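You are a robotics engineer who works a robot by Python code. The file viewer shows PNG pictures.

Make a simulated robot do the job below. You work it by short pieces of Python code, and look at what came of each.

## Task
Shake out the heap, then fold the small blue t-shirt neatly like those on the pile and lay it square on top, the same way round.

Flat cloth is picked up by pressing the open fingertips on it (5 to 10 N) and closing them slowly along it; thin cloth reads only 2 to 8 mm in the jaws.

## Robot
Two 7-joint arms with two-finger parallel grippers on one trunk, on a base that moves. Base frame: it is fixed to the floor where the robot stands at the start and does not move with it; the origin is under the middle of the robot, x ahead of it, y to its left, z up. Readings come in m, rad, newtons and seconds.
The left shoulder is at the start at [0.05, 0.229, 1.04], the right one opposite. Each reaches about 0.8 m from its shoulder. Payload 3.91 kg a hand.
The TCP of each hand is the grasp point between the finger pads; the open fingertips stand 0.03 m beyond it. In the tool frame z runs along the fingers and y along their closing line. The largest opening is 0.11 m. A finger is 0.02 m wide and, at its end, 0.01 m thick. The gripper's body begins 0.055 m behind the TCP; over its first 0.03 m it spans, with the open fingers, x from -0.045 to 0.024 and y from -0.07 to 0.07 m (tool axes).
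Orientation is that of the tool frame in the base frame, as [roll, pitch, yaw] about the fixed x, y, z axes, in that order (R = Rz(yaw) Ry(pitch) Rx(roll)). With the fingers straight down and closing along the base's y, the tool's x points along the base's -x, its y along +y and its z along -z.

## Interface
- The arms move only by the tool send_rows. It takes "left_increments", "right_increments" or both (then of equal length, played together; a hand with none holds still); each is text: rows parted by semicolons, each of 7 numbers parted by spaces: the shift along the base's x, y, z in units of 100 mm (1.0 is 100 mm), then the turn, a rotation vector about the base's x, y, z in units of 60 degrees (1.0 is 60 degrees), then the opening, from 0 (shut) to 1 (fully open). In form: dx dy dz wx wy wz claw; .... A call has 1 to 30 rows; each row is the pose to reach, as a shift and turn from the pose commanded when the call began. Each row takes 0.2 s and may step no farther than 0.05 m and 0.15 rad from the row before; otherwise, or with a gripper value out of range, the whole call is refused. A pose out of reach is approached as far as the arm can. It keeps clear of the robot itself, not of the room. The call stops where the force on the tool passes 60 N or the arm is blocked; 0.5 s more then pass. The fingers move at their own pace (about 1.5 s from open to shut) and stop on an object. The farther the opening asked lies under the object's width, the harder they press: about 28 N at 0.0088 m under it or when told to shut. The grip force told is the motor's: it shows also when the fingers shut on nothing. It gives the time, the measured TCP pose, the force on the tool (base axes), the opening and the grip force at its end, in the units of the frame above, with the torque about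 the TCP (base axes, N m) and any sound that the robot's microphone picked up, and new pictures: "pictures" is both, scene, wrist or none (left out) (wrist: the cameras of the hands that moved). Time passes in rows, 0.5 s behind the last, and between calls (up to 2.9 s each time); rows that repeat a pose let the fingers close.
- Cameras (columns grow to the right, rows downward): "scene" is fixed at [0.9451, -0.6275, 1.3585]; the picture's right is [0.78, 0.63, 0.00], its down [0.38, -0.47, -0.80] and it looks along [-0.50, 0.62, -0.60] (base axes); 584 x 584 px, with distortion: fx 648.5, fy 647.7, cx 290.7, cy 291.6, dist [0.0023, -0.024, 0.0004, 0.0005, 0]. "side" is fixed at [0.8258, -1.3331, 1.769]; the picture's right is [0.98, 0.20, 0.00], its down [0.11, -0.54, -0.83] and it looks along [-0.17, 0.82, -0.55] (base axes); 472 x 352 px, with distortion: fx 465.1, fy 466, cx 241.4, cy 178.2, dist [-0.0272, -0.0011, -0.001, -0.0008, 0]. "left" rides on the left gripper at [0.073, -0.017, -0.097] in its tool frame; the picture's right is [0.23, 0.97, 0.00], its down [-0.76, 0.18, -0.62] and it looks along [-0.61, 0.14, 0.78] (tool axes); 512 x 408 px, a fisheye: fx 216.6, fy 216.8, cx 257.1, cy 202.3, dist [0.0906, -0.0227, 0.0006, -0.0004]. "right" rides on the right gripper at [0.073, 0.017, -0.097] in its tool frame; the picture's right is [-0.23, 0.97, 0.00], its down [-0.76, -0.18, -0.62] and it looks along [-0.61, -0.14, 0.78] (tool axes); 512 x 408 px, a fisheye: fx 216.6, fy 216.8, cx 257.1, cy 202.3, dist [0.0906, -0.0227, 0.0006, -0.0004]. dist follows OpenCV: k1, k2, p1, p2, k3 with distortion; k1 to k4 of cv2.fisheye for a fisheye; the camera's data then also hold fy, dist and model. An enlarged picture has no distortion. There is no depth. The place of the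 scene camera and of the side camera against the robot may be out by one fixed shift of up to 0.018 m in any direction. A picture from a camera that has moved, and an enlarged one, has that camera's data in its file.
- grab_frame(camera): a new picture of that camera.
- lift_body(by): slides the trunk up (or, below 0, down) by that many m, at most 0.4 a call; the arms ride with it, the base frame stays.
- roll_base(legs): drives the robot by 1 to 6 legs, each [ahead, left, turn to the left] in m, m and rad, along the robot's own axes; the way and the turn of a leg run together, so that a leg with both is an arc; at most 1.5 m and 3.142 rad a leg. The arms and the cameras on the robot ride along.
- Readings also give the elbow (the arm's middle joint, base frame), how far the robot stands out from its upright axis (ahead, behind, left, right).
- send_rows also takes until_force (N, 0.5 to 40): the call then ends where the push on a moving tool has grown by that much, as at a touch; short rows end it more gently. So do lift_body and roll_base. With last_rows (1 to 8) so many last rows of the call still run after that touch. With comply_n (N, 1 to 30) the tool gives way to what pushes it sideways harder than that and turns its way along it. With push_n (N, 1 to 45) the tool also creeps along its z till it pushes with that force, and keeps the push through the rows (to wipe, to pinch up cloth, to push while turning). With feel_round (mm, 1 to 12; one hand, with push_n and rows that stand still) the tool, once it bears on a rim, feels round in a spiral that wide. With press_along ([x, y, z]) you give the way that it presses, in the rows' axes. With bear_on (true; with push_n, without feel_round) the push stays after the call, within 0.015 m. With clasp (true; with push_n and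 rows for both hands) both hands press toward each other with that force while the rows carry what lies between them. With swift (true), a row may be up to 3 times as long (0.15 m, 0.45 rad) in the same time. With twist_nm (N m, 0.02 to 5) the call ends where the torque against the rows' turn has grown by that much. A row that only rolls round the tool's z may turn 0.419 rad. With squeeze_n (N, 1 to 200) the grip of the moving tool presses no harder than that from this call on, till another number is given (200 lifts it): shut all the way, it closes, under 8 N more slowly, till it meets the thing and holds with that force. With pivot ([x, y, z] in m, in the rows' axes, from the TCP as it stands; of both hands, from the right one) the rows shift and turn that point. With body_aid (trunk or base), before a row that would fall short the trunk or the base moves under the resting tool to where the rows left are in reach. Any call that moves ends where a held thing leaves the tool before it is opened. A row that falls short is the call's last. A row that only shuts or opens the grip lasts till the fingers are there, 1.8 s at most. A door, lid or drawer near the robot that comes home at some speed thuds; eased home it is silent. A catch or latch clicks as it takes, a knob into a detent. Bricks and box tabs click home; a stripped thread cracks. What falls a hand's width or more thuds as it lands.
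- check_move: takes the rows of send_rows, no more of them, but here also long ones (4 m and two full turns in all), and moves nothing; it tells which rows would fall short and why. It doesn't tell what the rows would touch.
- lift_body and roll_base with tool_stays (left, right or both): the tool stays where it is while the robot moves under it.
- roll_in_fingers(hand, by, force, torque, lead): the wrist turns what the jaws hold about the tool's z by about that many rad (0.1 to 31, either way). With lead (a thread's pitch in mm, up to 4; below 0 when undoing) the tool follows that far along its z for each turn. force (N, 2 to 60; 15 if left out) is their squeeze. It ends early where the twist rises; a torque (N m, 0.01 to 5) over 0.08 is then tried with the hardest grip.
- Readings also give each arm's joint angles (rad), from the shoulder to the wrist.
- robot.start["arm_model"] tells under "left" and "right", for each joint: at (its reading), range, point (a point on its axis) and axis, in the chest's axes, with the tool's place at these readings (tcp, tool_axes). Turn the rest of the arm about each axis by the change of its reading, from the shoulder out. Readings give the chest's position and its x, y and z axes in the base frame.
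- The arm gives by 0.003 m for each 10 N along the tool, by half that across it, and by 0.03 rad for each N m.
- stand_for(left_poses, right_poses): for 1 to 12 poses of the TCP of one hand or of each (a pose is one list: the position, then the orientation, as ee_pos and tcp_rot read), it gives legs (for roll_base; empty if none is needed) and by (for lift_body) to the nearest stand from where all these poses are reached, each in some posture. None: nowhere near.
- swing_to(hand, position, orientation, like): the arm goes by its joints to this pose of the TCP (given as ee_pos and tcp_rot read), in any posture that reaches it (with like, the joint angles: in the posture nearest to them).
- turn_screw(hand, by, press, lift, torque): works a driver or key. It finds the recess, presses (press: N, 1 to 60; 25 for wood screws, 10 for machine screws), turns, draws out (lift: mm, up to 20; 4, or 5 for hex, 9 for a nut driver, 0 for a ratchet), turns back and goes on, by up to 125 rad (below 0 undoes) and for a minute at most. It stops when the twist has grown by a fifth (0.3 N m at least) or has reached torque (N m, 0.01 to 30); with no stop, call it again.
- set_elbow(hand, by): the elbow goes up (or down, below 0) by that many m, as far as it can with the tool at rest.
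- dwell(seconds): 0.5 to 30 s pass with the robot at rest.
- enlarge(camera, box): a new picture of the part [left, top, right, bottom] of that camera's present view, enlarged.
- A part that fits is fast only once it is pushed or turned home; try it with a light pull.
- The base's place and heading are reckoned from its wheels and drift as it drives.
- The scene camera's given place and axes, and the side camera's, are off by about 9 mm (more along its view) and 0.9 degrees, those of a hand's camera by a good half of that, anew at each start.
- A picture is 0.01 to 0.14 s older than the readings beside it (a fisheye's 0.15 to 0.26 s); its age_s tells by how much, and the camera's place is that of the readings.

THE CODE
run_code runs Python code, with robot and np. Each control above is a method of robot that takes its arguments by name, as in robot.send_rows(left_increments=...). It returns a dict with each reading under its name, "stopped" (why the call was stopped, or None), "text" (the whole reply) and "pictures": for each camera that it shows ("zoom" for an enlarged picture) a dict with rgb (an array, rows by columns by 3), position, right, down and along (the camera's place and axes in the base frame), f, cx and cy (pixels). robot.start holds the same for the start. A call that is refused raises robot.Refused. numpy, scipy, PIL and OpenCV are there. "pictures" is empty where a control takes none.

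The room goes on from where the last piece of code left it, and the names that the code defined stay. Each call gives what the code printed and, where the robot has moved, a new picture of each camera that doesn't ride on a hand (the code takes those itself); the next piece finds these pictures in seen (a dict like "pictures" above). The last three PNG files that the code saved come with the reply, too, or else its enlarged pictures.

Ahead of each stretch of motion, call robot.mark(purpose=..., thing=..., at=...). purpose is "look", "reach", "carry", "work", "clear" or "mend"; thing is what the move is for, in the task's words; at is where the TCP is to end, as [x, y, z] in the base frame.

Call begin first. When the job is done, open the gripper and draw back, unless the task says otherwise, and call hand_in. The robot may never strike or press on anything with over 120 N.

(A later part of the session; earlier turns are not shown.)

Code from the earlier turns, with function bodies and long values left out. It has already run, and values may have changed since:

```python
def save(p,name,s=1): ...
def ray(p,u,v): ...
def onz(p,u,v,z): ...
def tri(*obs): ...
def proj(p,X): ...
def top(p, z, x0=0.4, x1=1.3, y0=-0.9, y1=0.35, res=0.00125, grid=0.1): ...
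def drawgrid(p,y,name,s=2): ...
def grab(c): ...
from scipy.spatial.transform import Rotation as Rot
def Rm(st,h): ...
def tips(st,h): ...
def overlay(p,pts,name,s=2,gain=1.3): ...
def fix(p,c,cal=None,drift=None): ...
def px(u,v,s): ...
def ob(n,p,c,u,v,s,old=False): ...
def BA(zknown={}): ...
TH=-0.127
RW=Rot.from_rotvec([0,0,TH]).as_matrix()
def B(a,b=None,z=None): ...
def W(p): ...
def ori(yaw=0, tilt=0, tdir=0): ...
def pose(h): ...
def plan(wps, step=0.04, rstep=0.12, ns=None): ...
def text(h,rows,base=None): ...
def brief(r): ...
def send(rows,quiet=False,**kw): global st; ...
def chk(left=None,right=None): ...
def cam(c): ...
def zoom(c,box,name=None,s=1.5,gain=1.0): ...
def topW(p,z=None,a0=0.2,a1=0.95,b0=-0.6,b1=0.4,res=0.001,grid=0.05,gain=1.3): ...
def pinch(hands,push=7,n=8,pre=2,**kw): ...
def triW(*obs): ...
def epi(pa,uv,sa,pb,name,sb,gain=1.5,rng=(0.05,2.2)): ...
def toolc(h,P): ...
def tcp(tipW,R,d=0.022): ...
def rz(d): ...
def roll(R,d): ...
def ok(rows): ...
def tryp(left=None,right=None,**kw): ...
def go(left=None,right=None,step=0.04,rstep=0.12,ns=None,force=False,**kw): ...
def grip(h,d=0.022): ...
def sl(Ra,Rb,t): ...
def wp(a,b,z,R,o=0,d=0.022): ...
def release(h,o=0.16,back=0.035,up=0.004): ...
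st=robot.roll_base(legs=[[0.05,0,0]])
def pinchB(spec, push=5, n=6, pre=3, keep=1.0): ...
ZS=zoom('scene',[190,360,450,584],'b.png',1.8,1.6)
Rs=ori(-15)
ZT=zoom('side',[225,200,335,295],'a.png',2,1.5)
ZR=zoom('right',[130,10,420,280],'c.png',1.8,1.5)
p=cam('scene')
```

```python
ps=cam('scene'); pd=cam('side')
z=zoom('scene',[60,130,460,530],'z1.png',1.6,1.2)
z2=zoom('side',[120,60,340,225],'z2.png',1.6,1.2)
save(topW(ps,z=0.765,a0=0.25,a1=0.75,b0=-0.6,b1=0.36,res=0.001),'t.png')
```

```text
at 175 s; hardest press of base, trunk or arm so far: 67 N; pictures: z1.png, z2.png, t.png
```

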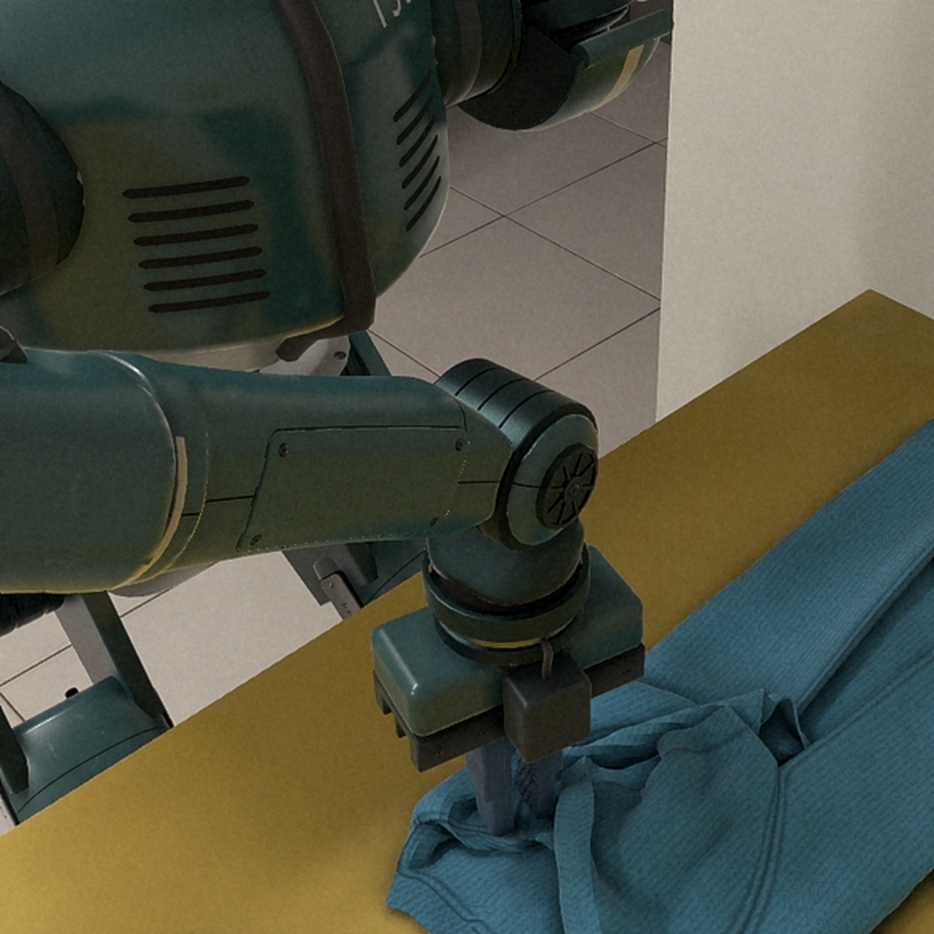

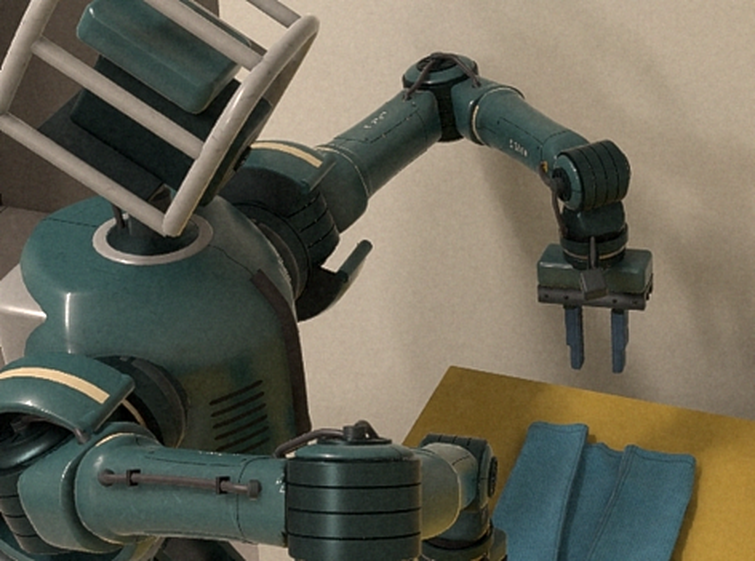

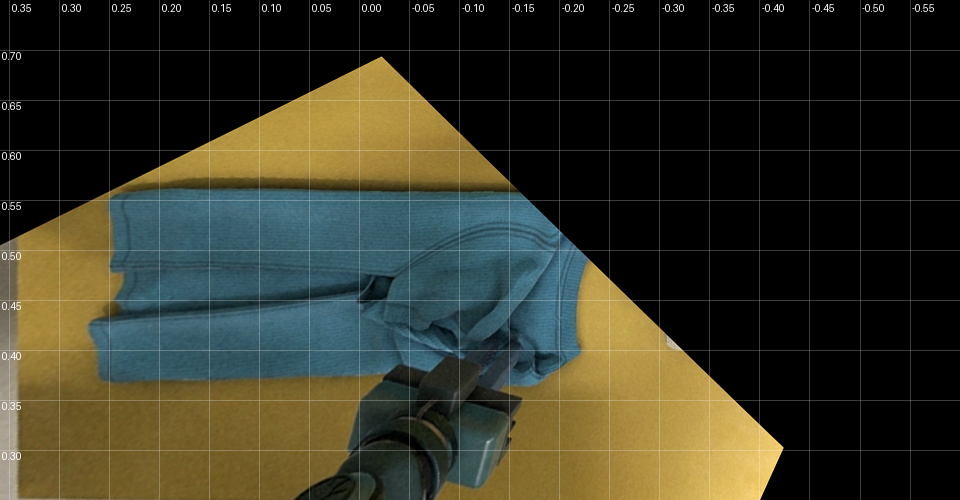

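```python
pr=cam('right'); pl=cam('left')
save(np.clip(pr['rgb']*1.3,0,255).astype(np.uint8),'r.png',1.8); save(np.clip(pl['rgb']*1.3,0,255).astype(np.uint8),'l.png',1.8)
for h in ('left','right'):
    p,R=pose(h); print(h,W(p).round(3),(RW.T@R).round(2))
print(W(pr['position']),W(pl['position']))
z=zoom('scene',[190,380,450,584],'z1.png',1.6,1.3)
```

```text
left [0.44  0.235 0.9  ] [[-0.   -1.    0.09]
 [-1.    0.    0.  ]
 [-0.   -0.09 -1.  ]]
right [ 0.399 -0.141  0.795] [[-0.97  0.26  0.  ]
 [ 0.26  0.97 -0.  ]
 [-0.   -0.   -1.  ]]
[ 0.33418288 -0.10474668  0.89282461] [0.44761032 0.16156152 1.00308419]
at 175 s; hardest press of base, trunk or arm so far: 67 N; pictures: r.png, l.png, z1.png
```

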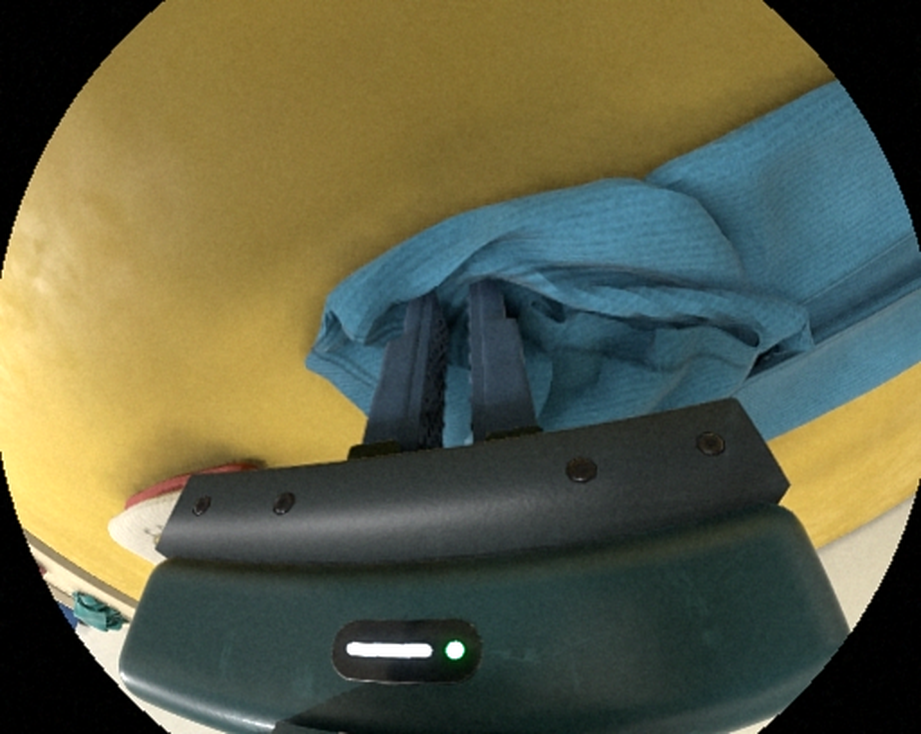

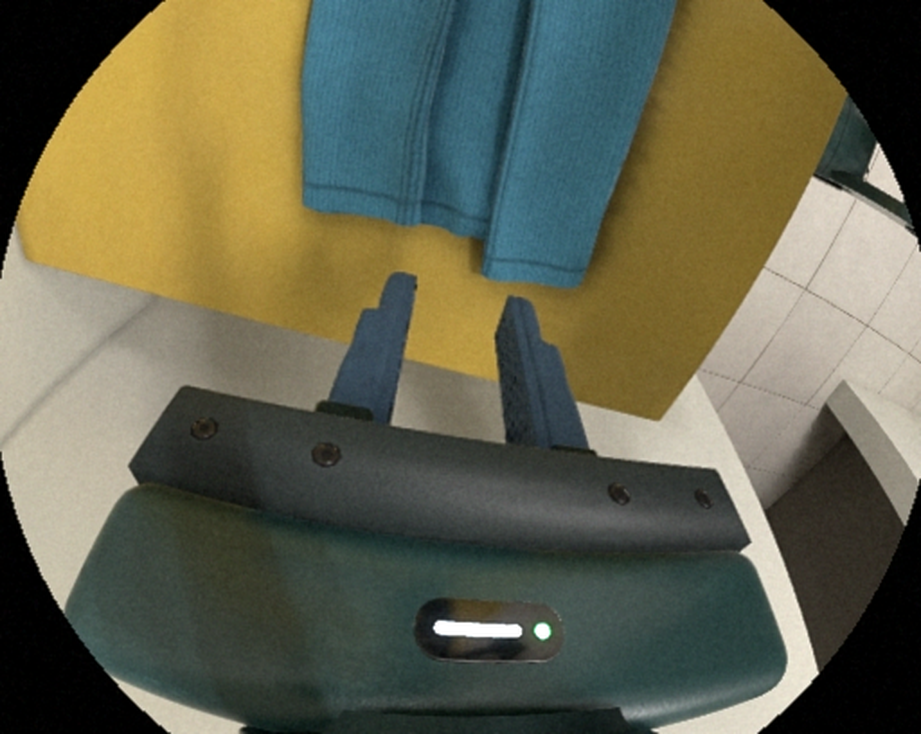

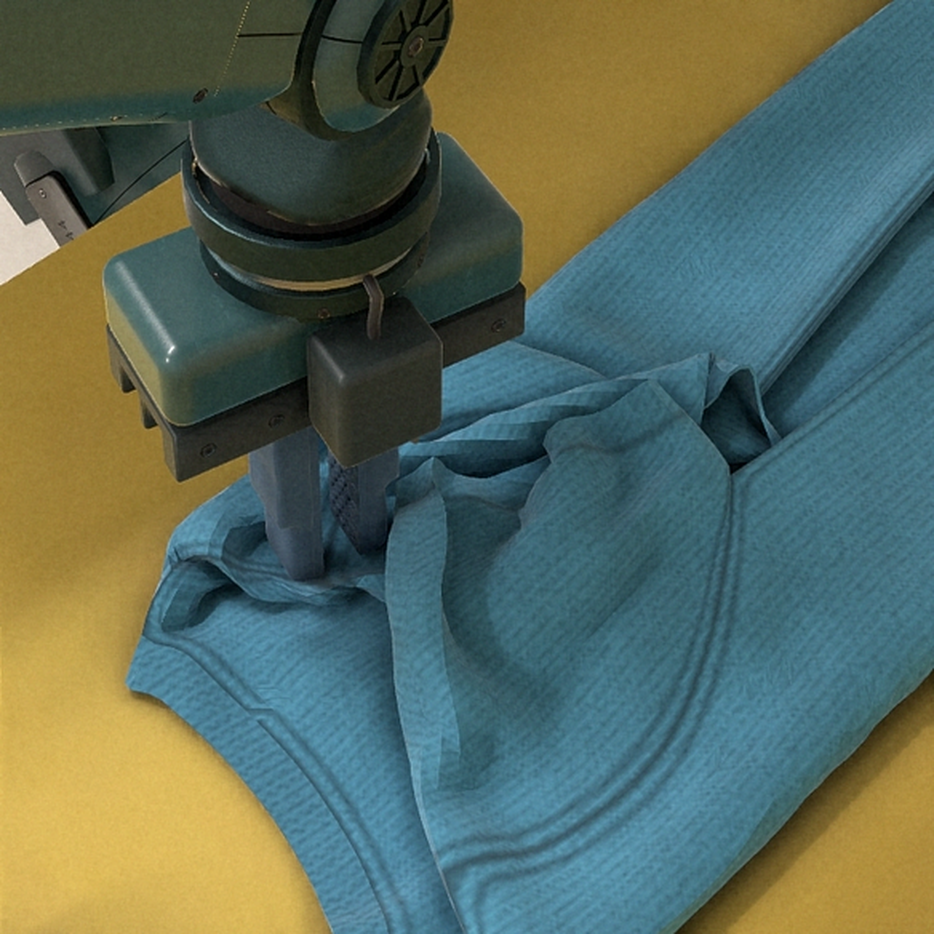

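```python
R=ori(-15)
robot.mark(purpose='work',thing='small blue t-shirt: smooth the near shoulder',at=list(B(0.393,-0.168,0.795)))
r=go(right=[(B(0.393,-0.168,0.7955),R,0.1)],step=0.008)
z=zoom('scene',[190,380,450,584],'z1.png',1.6,1.3)
pr=cam('right');save(np.clip(pr['rgb']*1.3,0,255).astype(np.uint8),'r.png',1.8)
```

```text
t=176.5 stopped=None
 left W[0.4405 0.235  0.9002] gap 0.0333 grip 0.1 F[0.0, -0.1, 0.2] elbowW[0.2  0.44 1.06] q[ 1.96  1.39 -1.79  2.21 -1.49  1.59 -0.75]
 right W[ 0.3922 -0.1681  0.7952] gap 0.0110 grip 0.0 F[0.0, 0.6, 1.3] elbowW[ 0.4  -0.42  1.14] q[ 1.97  0.4  -2.16  2.23 -1.51  1.02 -1.18]
 chest [ 0.083 -0.09   1.038]
right joints allow a turn about the tool's z of: [4.363, -1.745]
hardest press of base, trunk or arm so far: 67 N
stops so far: 1
at 177 s; hardest press of base, trunk or arm so far: 67 N; pictures: scene, side, z1.png, r.png
```

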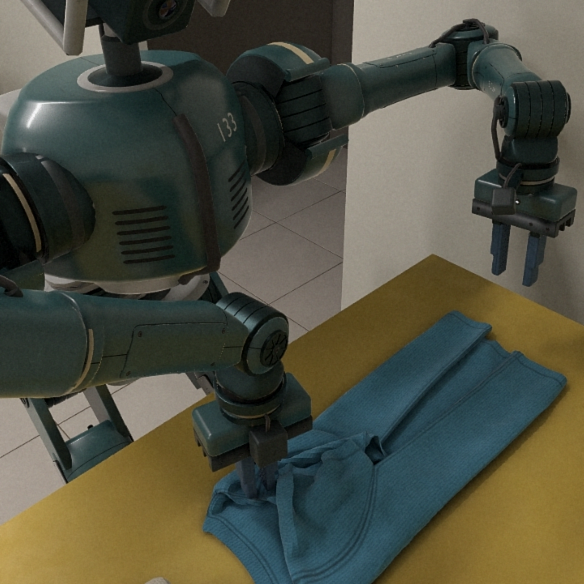

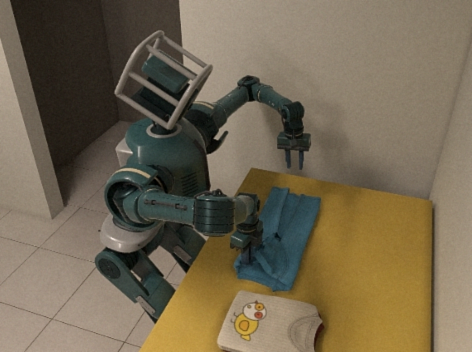

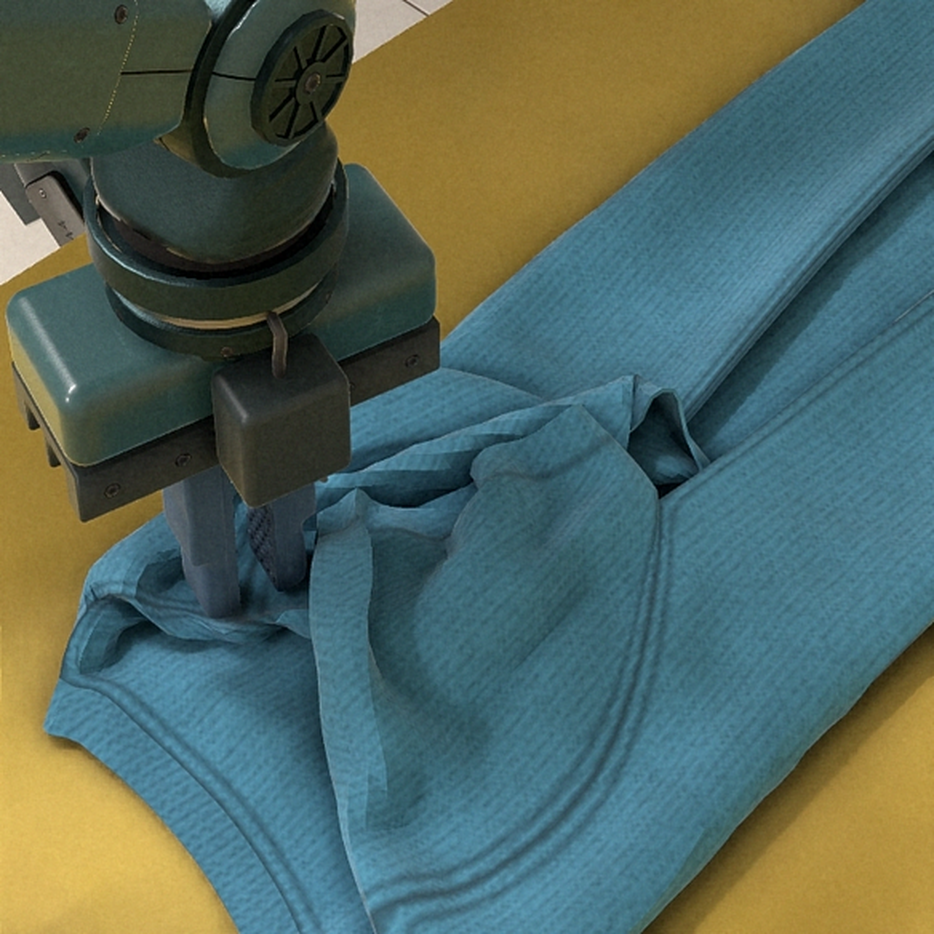

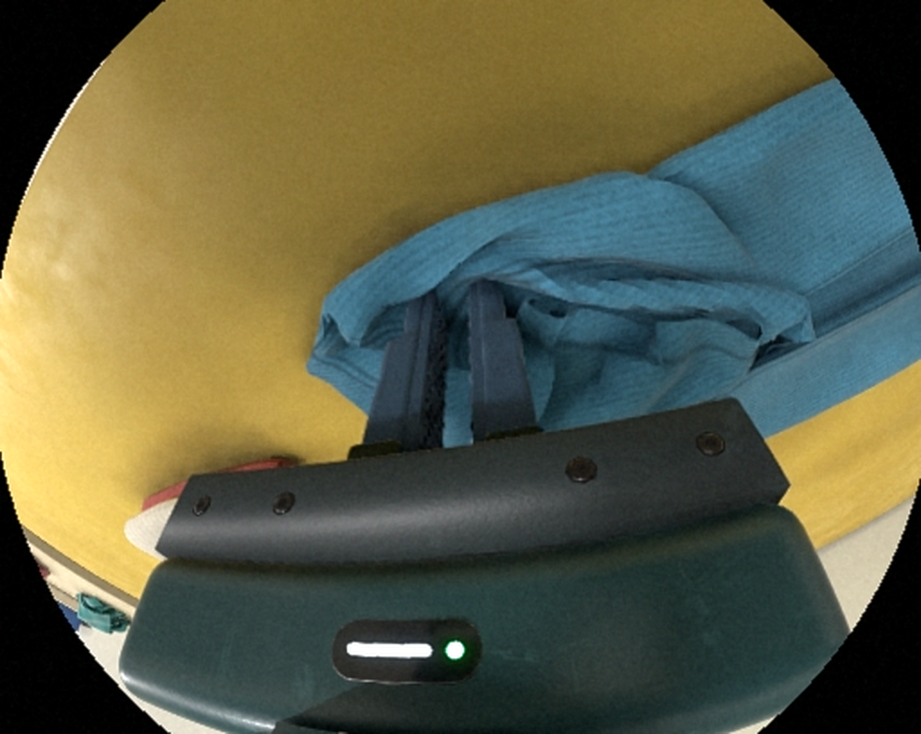

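```python
robot.mark(purpose='clear',thing='small blue t-shirt',at=list(B(0.43,-0.12,0.90)))
r=go(right=[(B(0.394,-0.166,0.84),ori(-15),0.1),(B(0.43,-0.12,0.90),ori(0),0.3)],step=0.03)
z=zoom('scene',[170,380,430,584],'z1.png',1.6,1.3)
pr=cam('right');save(np.clip(pr['rgb']*1.3,0,255).astype(np.uint8),'r.png',1.8)
z2=zoom('side',[215,180,335,300],'z2.png',1.6,1.3)
```

```text
t=178.0 stopped=None
 left W[0.4405 0.2348 0.9003] gap 0.0333 grip 0.0 F[0.0, -0.2, 0.0] elbowW[0.2  0.44 1.06] q[ 1.96  1.39 -1.79  2.21 -1.49  1.59 -0.75]
 right W[ 0.4297 -0.1195  0.8997] gap 0.0330 grip 0.1 F[0.1, -0.4, 0.4] elbowW[ 0.4  -0.4   1.18] q[ 2.08  0.34 -1.91  2.   -1.17  1.25 -1.64]
 chest [ 0.083 -0.09   1.038]
right joints allow a turn about the tool's z of: [5.411, -1.396]
hardest press of base, trunk or arm so far: 67 N
stops so far: 1
at 178 s; hardest press of base, trunk or arm so far: 67 N; pictures: scene, side, z1.png, r.png, z2.png
```

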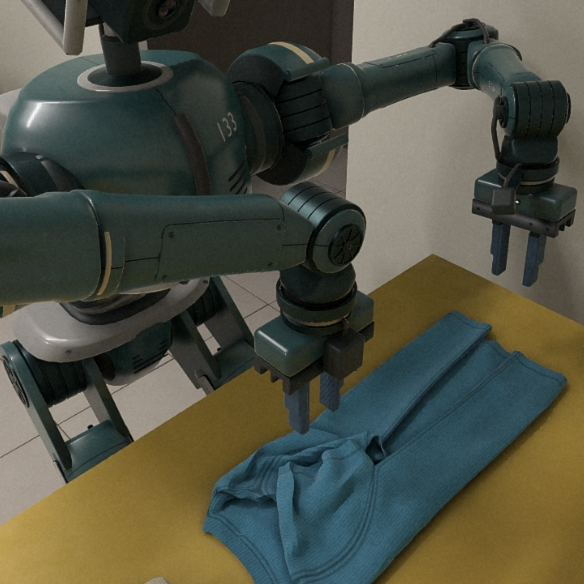

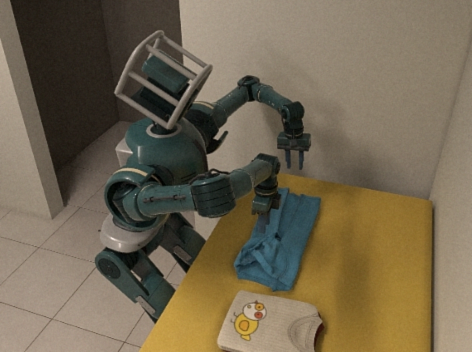

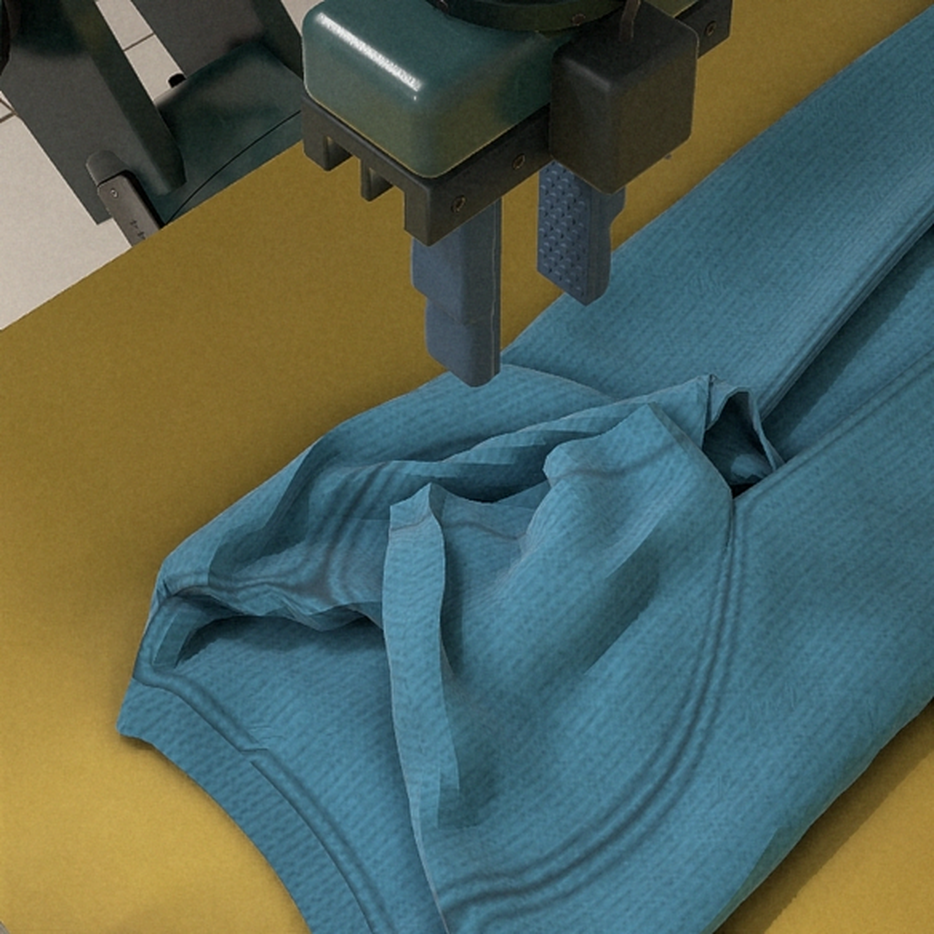

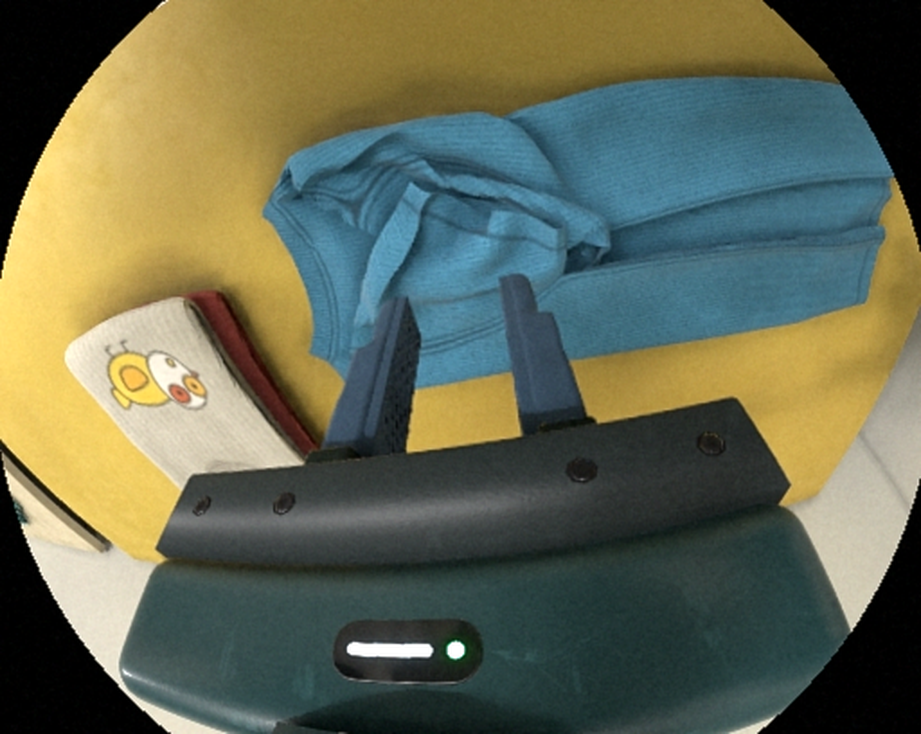

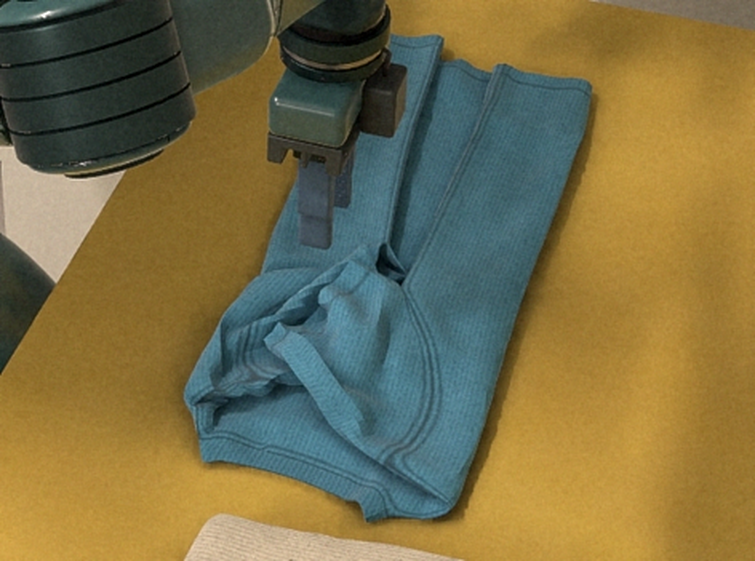

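```python
zr=zoom('right',[135,40,355,220],'zr.png',2.0,1.3)
zs=zoom('side',[228,225,308,297],'z2.png',2.0,1.4)
save(topW(pr,z=0.775,a0=0.30,a1=0.62,b0=-0.32,b1=0.1,res=0.0005),'t.png')
```

```text
at 178 s; hardest press of base, trunk or arm so far: 67 N; pictures: zr.png, z2.png, t.png
```

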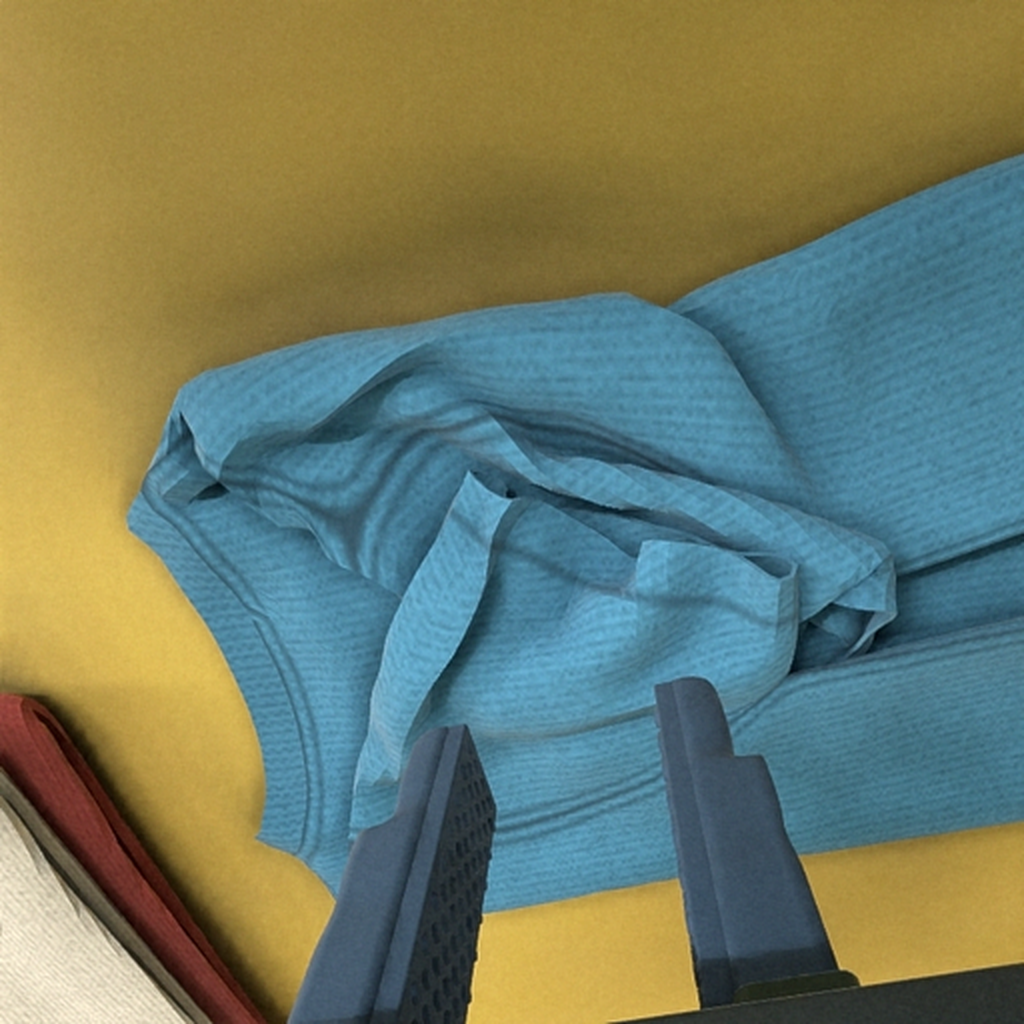

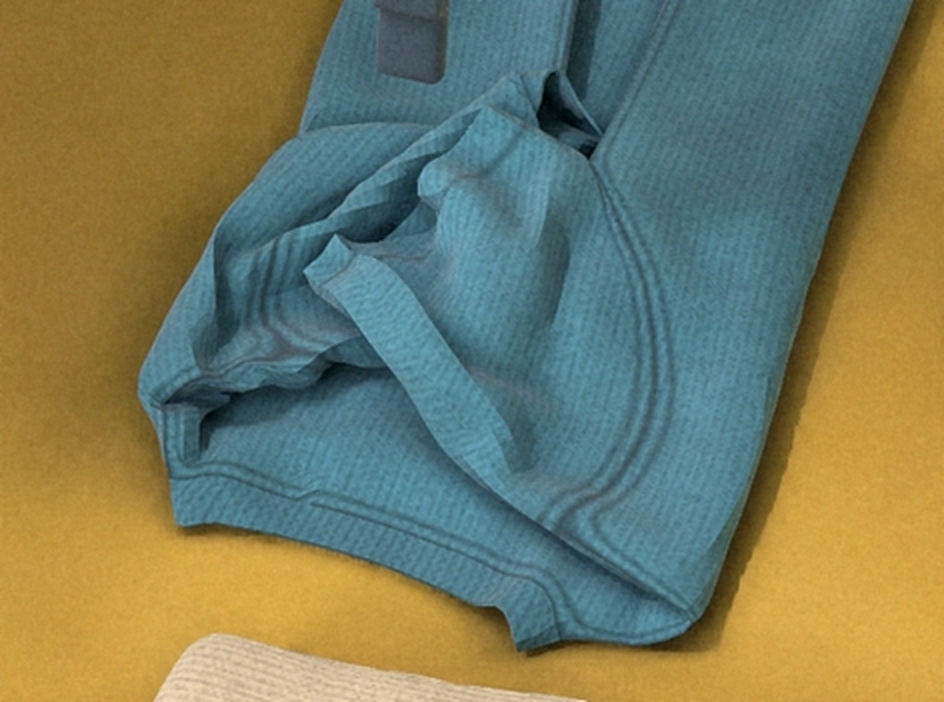

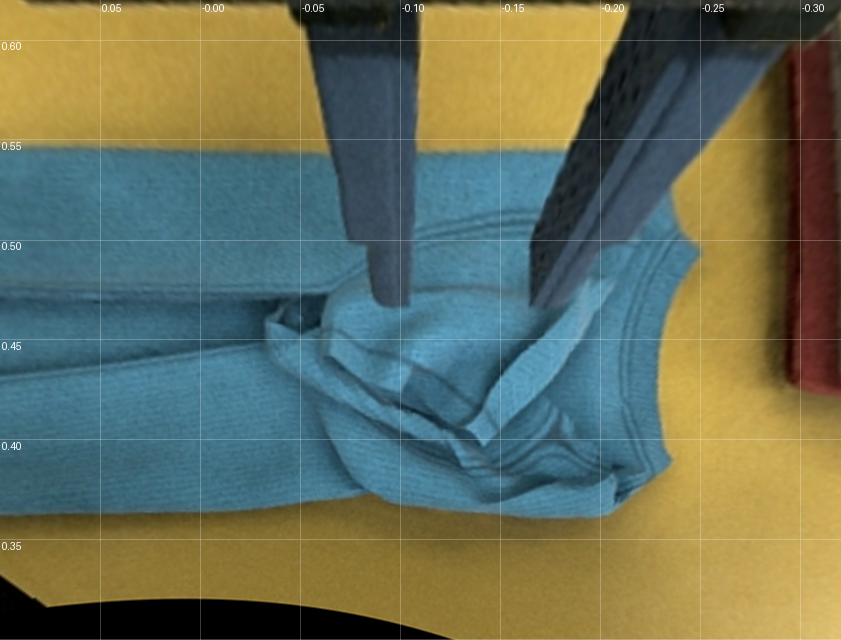

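```python
for n,o in dict(A=((630,295),(505,365),(295,137)),B=((430,342),(328,433),(213,237)),C=((472,472),(430,483),(336,236)),D=((795,562),(652,403),(483,108)),E=((890,555),(712,375),(520,73)),F=((185,383),(163,565),(140,380)),G=((640,542),(545,448),(420,172)),N=((128,515),(117,732),(176,525)),K=((495,420),(385,462),(290,230))).items():
    print(n,triW((zr,*o[0],2.0),(z,*o[1],1.6),(zs,*o[2],2.0)))
print(triW((zr,258,838,2.0),(zs,522,650,2.0)))
```

```text
A (array([ 0.377 , -0.0857,  0.779 ]), [0.0103, 0.0099, 0.0009])
B (array([ 0.3673, -0.1404,  0.7818]), [0.0009, 0.0007, 0.0006])
C (array([ 0.4022, -0.1345,  0.7854]), [0.0073, 0.0034, 0.004])
D (array([ 0.4342, -0.0628,  0.7897]), [0.0007, 0.0008, 0.0002])
E (array([ 0.4392, -0.0382,  0.7865]), [0.001, 0.0016, 0.0012])
F (array([ 0.3636, -0.2036,  0.7741]), [0.0007, 0.0016, 0.0014])
G (array([ 0.4222, -0.0998,  0.7891]), [0.0016, 0.0001, 0.0016])
N (array([ 0.3897, -0.2435,  0.759 ]), [0.0004, 0.0013, 0.0012])
K (array([ 0.3876, -0.1314,  0.7806]), [0.0014, 0.0031, 0.0026])
(array([ 0.5025, -0.2591,  0.7617]), [0.0001, 0.0001])
at 178 s; hardest press of base, trunk or arm so far: 67 N; pictures: none, as the robot has not moved
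```

```python
ps=cam('scene');pl=cam('left')
zh=zoom('scene',[430,290,584,444],'zh.png',1.6,1.3)
zl=zoom('left',[150,60,350,200],'zl.png',1.6,1.3)
zd=zoom('side',[262,175,332,235],'zd.png',1.6,1.4)
print(st['text'][-900:])
```

```text
0, -0.2, 0.0]
left_wrist_torque: [0.03, 0.0, 0.0]
left_finger_gap: 0.0333
left_grasp_force: 0.0
left_joint angles: [1.955, 1.391, -1.794, 2.213, -1.494, 1.593, -0.754]
left_elbow: [0.531, 0.323, 1.0619]
right_ee_pos: [0.6831, -0.2605, 0.8997]
right_tcp_rot: [-3.138, -0.011, 3.019]
right_ft_force: [0.1, -0.4, 0.4]
right_wrist_torque: [0.05, 0.0, 0.01]
right_finger_gap: 0.033
right_grasp_force: 0.1
right_joint angles: [2.077, 0.335, -1.908, 1.997, -1.171, 1.255, -1.637]
right_elbow: [0.614, -0.5391, 1.177]
right joints allow a turn about the tool's z of: [5.411, -1.396]
trunk travel left (down, up): [-0.257, 0.246]
robot x, y, heading: [0.3437, -0.1892, -0.131]
stands out: [0.41, 0.3, 0.6, 0.38]
chest position: [0.3427, -0.1875, 1.0379]
chest axes: [[0.9916, -0.1295, 0.0001], [0.1295, 0.9916, 0.0003], [-0.0002, -0.0002, 1.0]]
hardest press of base, trunk or arm so far: 67 N
stops so far: 1
at 178 s; hardest press of base, trunk or arm so far: 67 N; pictures: zh.png, zl.png, zd.png
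```

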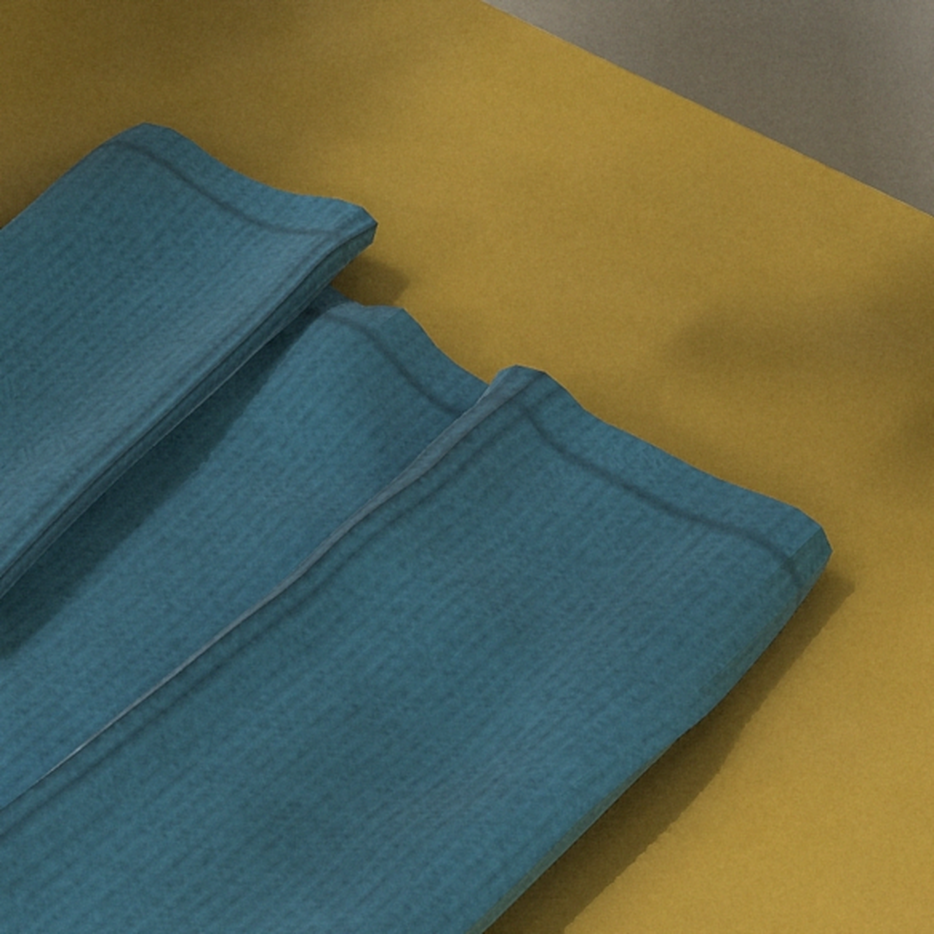

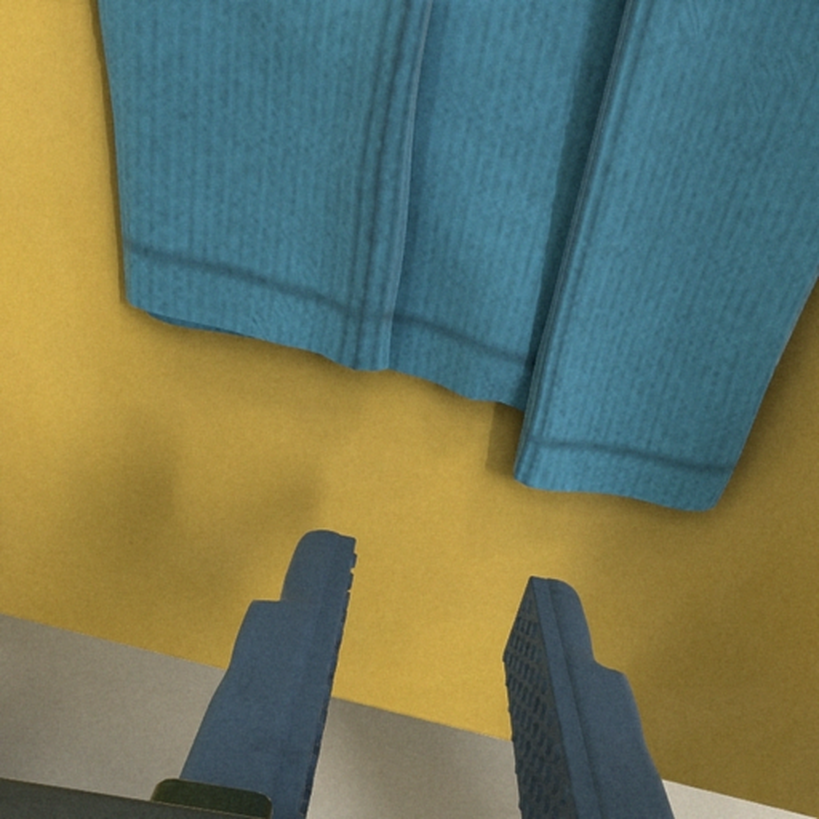

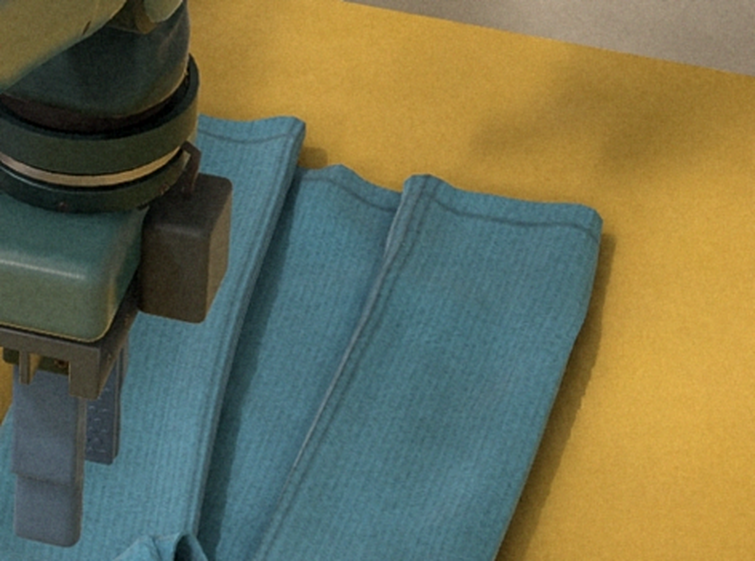

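```python
for n,o in dict(far=((127,300),(830,548),(601,215)),farseam=((385,370),(515,366),(415,176)),nearseam=((516,475),(376,225),(304,123)),mid=((470,400),(400,308),(340,166))).items():
    print(n,triW((zl,*o[0],1.6),(zh,*o[1],1.6),(zd,*o[2],1.6)))
print('near',triW((zl,712,511,1.6),(zh,143,123,1.6)))
print('far shoulder',W(onz(zs,*px(695,620,2.0),0.763)))
save(topW(pl,z=0.765,a0=0.30,a1=0.62,b0=0.0,b1=0.32,res=0.0005),'t.png')
```

```text
far (array([0.5504, 0.2231, 0.7663]), [0.0006, 0.0009, 0.0009])
farseam (array([0.4744, 0.2238, 0.7674]), [0.0018, 0.0003, 0.0016])
nearseam (array([0.4262, 0.2435, 0.7686]), [0.0006, 0.0004, 0.0004])
mid (array([0.4454, 0.2255, 0.765 ]), [0.0004, 0.0007, 0.0004])
near (array([0.3625, 0.2397, 0.7658]), [0.0021, 0.0021])
far shoulder [ 0.54805812 -0.23271869  0.763     ]
at 178 s; hardest press of base, trunk or arm so far: 67 N; pictures: t.png
```

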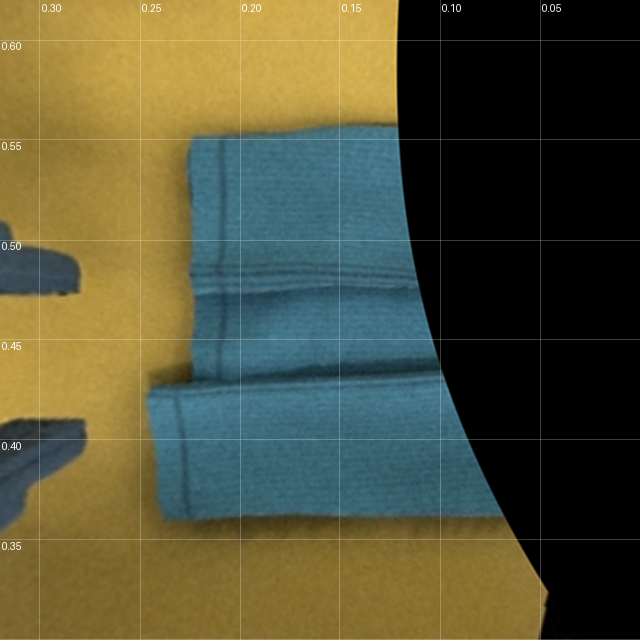

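```python
za=zoom('side',[60,160,260,352],'za.png',1.4,1.6)
zb=zoom('scene',[0,250,290,540],'zb.png',1.1,1.6)
am=robot.start['arm_model']
print({k:(v if k not in('left','right') else '...') for k,v in am.items()} if isinstance(am,dict) else type(am))
print(am['left'])
print(robot.start.get('stands out'), [k for k in st.keys()])
```

```text
{'left': '...', 'right': '...'}
{'at': [2.29528, 0.31276, -1.9244, 1.27479, -0.89012, 1.6893, -2.26666], 'range': [[-1.15192, 2.96706], [-0.40143, 2.56563], [-2.56563, 2.56563], [0.03491, 2.51327], [-2.86234, 2.86234], [-2.00713, 2.00713], [-3.00197, 3.00197]], 'point': [[0.05, 0.1646, 0.0], [0.05, 0.229, 0.0], [0.1163, 0.2576, 0.0586], [0.2798, 0.3065, 0.1941], [0.3517, 0.2443, 0.218], [0.481, 0.0884, 0.2423], [0.481, 0.0883, 0.1873]], 'axis': [[0.0, -1.0, 0.0], [-0.6627, 0.0, 0.7488], [-0.7125, -0.3077, -0.6306], [0.542, 0.3294, -0.7732], [-0.6341, 0.7641, -0.1189], [0.7697, 0.6384, -0.0023], [0.0014, 0.002, 1.0]], 'slides': [False, False, False, False, False, False, False], 'tcp': [0.4808, 0.088, 0.0523], 'tool_axes': [[-1.0, 0.0034, 0.0014], [0.0034, 1.0, -0.002], [-0.0014, -0.002, -1.0]]}
[0.53, 0.3, 0.38, 0.54] ['stopped', 'text', 'time', 'left_ee_pos', 'left_tcp_rot', 'left_ft_force', 'left_wrist_torque', 'left_finger_gap', 'left_grasp_force', 'left_joint angles', 'left_elbow', 'right_ee_pos', 'right_tcp_rot', 'right_ft_force', 'right_wrist_torque', 'right_finger_gap', 'right_grasp_force', 'right_joint angles', 'right_elbow', "right joints allow a turn about the tool's z of", 'trunk travel left (down, up)', 'robot x, y, heading', 'stands out', 'chest position', 'chest axes', 'hardest press of base, trunk or arm so far', 'stops so far', 'pictures']
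at 178 s; hardest press of base, trunk or arm so far: 67 N; pictures: za.png, zb.png
```

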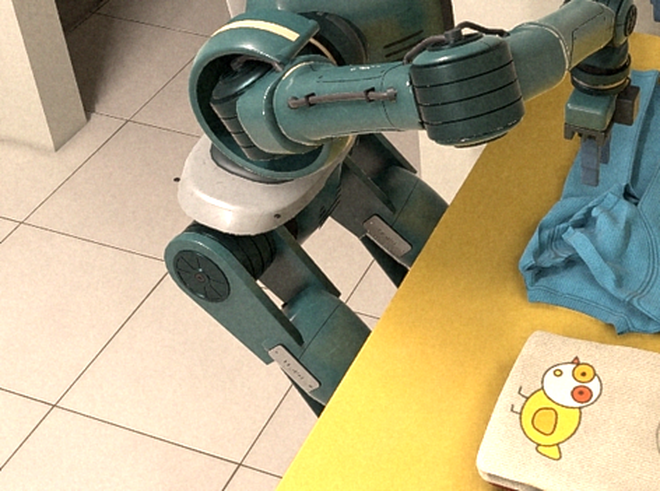

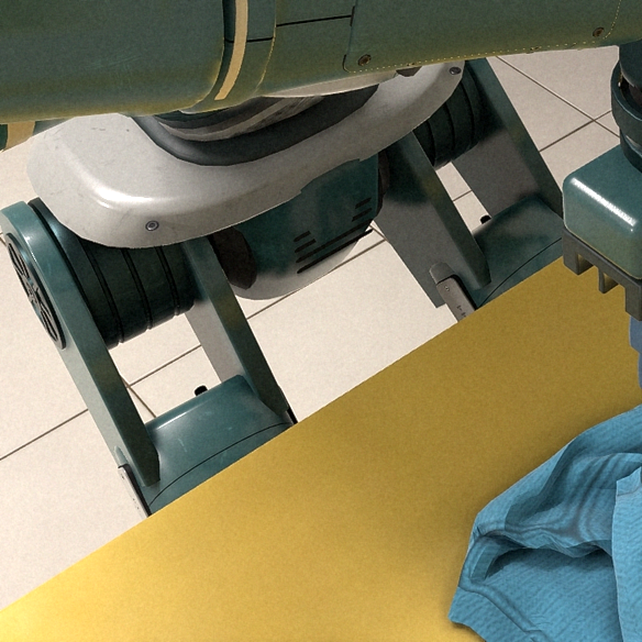

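```python
print(triW((za,277,216,1.4),(zb,152,226,1.1)))
print(triW((za,199,276,1.4),(zb,32,290,1.1)))
print(triW((za,272,350,1.4),(zb,121,468,1.1)))
print(triW((za,368,218,1.4),(zb,437,268,1.1)))
Rn=ori(0);Rf=ori(-180)
def P6(p,R): return list(p)+list(Rot.from_matrix(R).as_euler('xyz'))
r=robot.stand_for(left_poses=[P6(B(0.385,0.225,0.79),Rn)],right_poses=[P6(B(0.525,0.215,0.79),Rf)]);print(r['text'] if isinstance(r,dict) and 'text' in r else r)
```

```text
(array([ 0.0436, -0.209 ,  0.7628]), [0.0012, 0.0012])
(array([-0.0466, -0.2673,  0.6841]), [0.0016, 0.0016])
(array([ 0.0496, -0.2759,  0.5913]), [0.0009, 0.0009])
(array([ 0.065 , -0.0214,  0.6088]), [0.0028, 0.0028])
legs: [[-0.075, 0.075, 0.0], [0.0, 0.0, 0.524]]
by: 0.0
at 178 s; hardest press of base, trunk or arm so far: 67 N; pictures: scene, side
```

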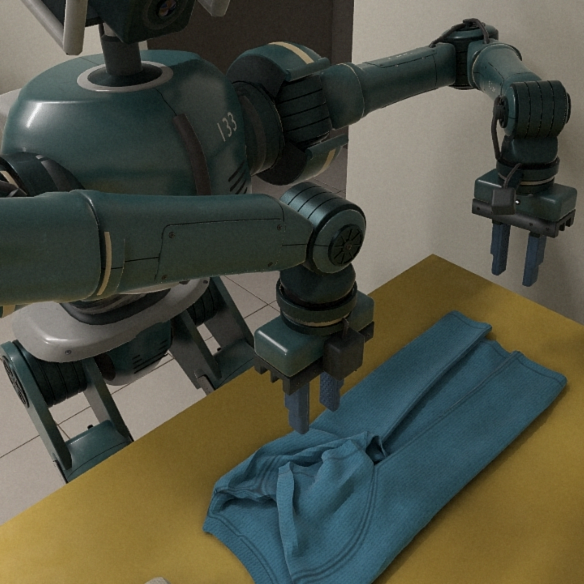

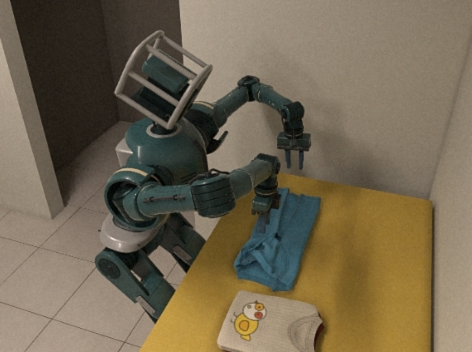

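```python
def basepose():
    x,y,h=st['robot x, y, heading'];w=W(np.array([x,y,0]));return np.array([w[0],w[1],np.degrees(h-TH)])
def eqv(bp,w):
    c=basepose();pn=B(bp[0],bp[1],0);pc=B(c[0],c[1],0);Q=Rot.from_rotvec([0,0,np.radians(c[2]-bp[2])]).as_matrix()
    return [(pc+Q@(np.array(p)-pn),Q@R,o) for p,R,o in w]
def tryb(bp,L,Rr,**kw):
    o,t,rows=tryp(eqv(bp,L) if L else None,eqv(bp,Rr) if Rr else None,**kw);return o,t
def legs_to(bp):
    c=basepose();d=np.array(bp[:2])-c[:2];t=np.radians(c[2])
    return [float(d[0]*np.cos(t)+d[1]*np.sin(t)),float(-d[0]*np.sin(t)+d[1]*np.cos(t)),float(np.radians(bp[2]-c[2]))]
print(basepose())
for bp in [(0.083,-0.09,30),(0.083,-0.09,40),(0.05,-0.07,30),(0.11,-0.09,35),(0.05,-0.07,40)]:
  for fy in (-180,0):
    L=[(B(0.33,0.25,0.92),ori(45),0.4),(B(0.385,0.228,0.86),ori(0),0.4),(B(0.385,0.228,0.785),ori(0),0.4)]
    Rr=[(B(0.53,0.0,0.92),ori(fy/2),0.4),(B(0.527,0.215,0.86),ori(fy),0.4),(B(0.527,0.215,0.785),ori(fy),0.4)]
    o,t=tryb(bp,L,Rr);print(bp,fy,o,'' if o else t[:400])
```

```text
[ 0.08400376 -0.0917995  -0.22918312]
(0.083, -0.09, 30) -180 False right hand would fall short: row 14, 15, 16, 17 (row 14: joint 7 at its end (1 is at the shoulder); short by 0.015 m and 2.129 rad; another posture of the arm reaches the last pose; with body_aid the robot looks for a place from which the rows are in reach)
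(0.083, -0.09, 30) 0 True 
(0.083, -0.09, 40) -180 False right hand would fall short: row 14, 15, 16, 17, 18 (row 14: joint 7 at its end (1 is at the shoulder); short by 0.017 m and 2.182 rad; another posture of the arm reaches the last pose; with body_aid the robot looks for a place from which the rows are in reach)
(0.083, -0.09, 40) 0 True 
(0.05, -0.07, 30) -180 False right hand would fall short: row 14, 15, 16, 17 (row 14: joint 7 at its end (1 is at the shoulder); short by 0.015 m and 2.217 rad; another posture of the arm reaches the last pose; with body_aid the robot looks for a place from which the rows are in reach)
(0.05, -0.07, 30) 0 True 
(0.11, -0.09, 35) -180 False right hand would fall short: row 15, 16, 17, 18 (row 15: joint 7 at its end (1 is at the shoulder); short by 0.014 m and 1.955 rad; another posture of the arm reaches the last pose; with body_aid the robot looks for a place from which the rows are in reach)
(0.11, -0.09, 35) 0 True 
(0.05, -0.07, 40) -180 False right hand would fall short: row 14, 15, 16, 17, 18 (row 14: joint 7 at its end (1 is at the shoulder); short by 0.017 m and 2.286 rad; another posture of the arm reaches the last pose; with body_aid the robot looks for a place from which the rows are in reach)
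(0.05, -0.07, 40) 0 True
at 178 s; hardest press of base, trunk or arm so far: 67 N; pictures: scene, side
```

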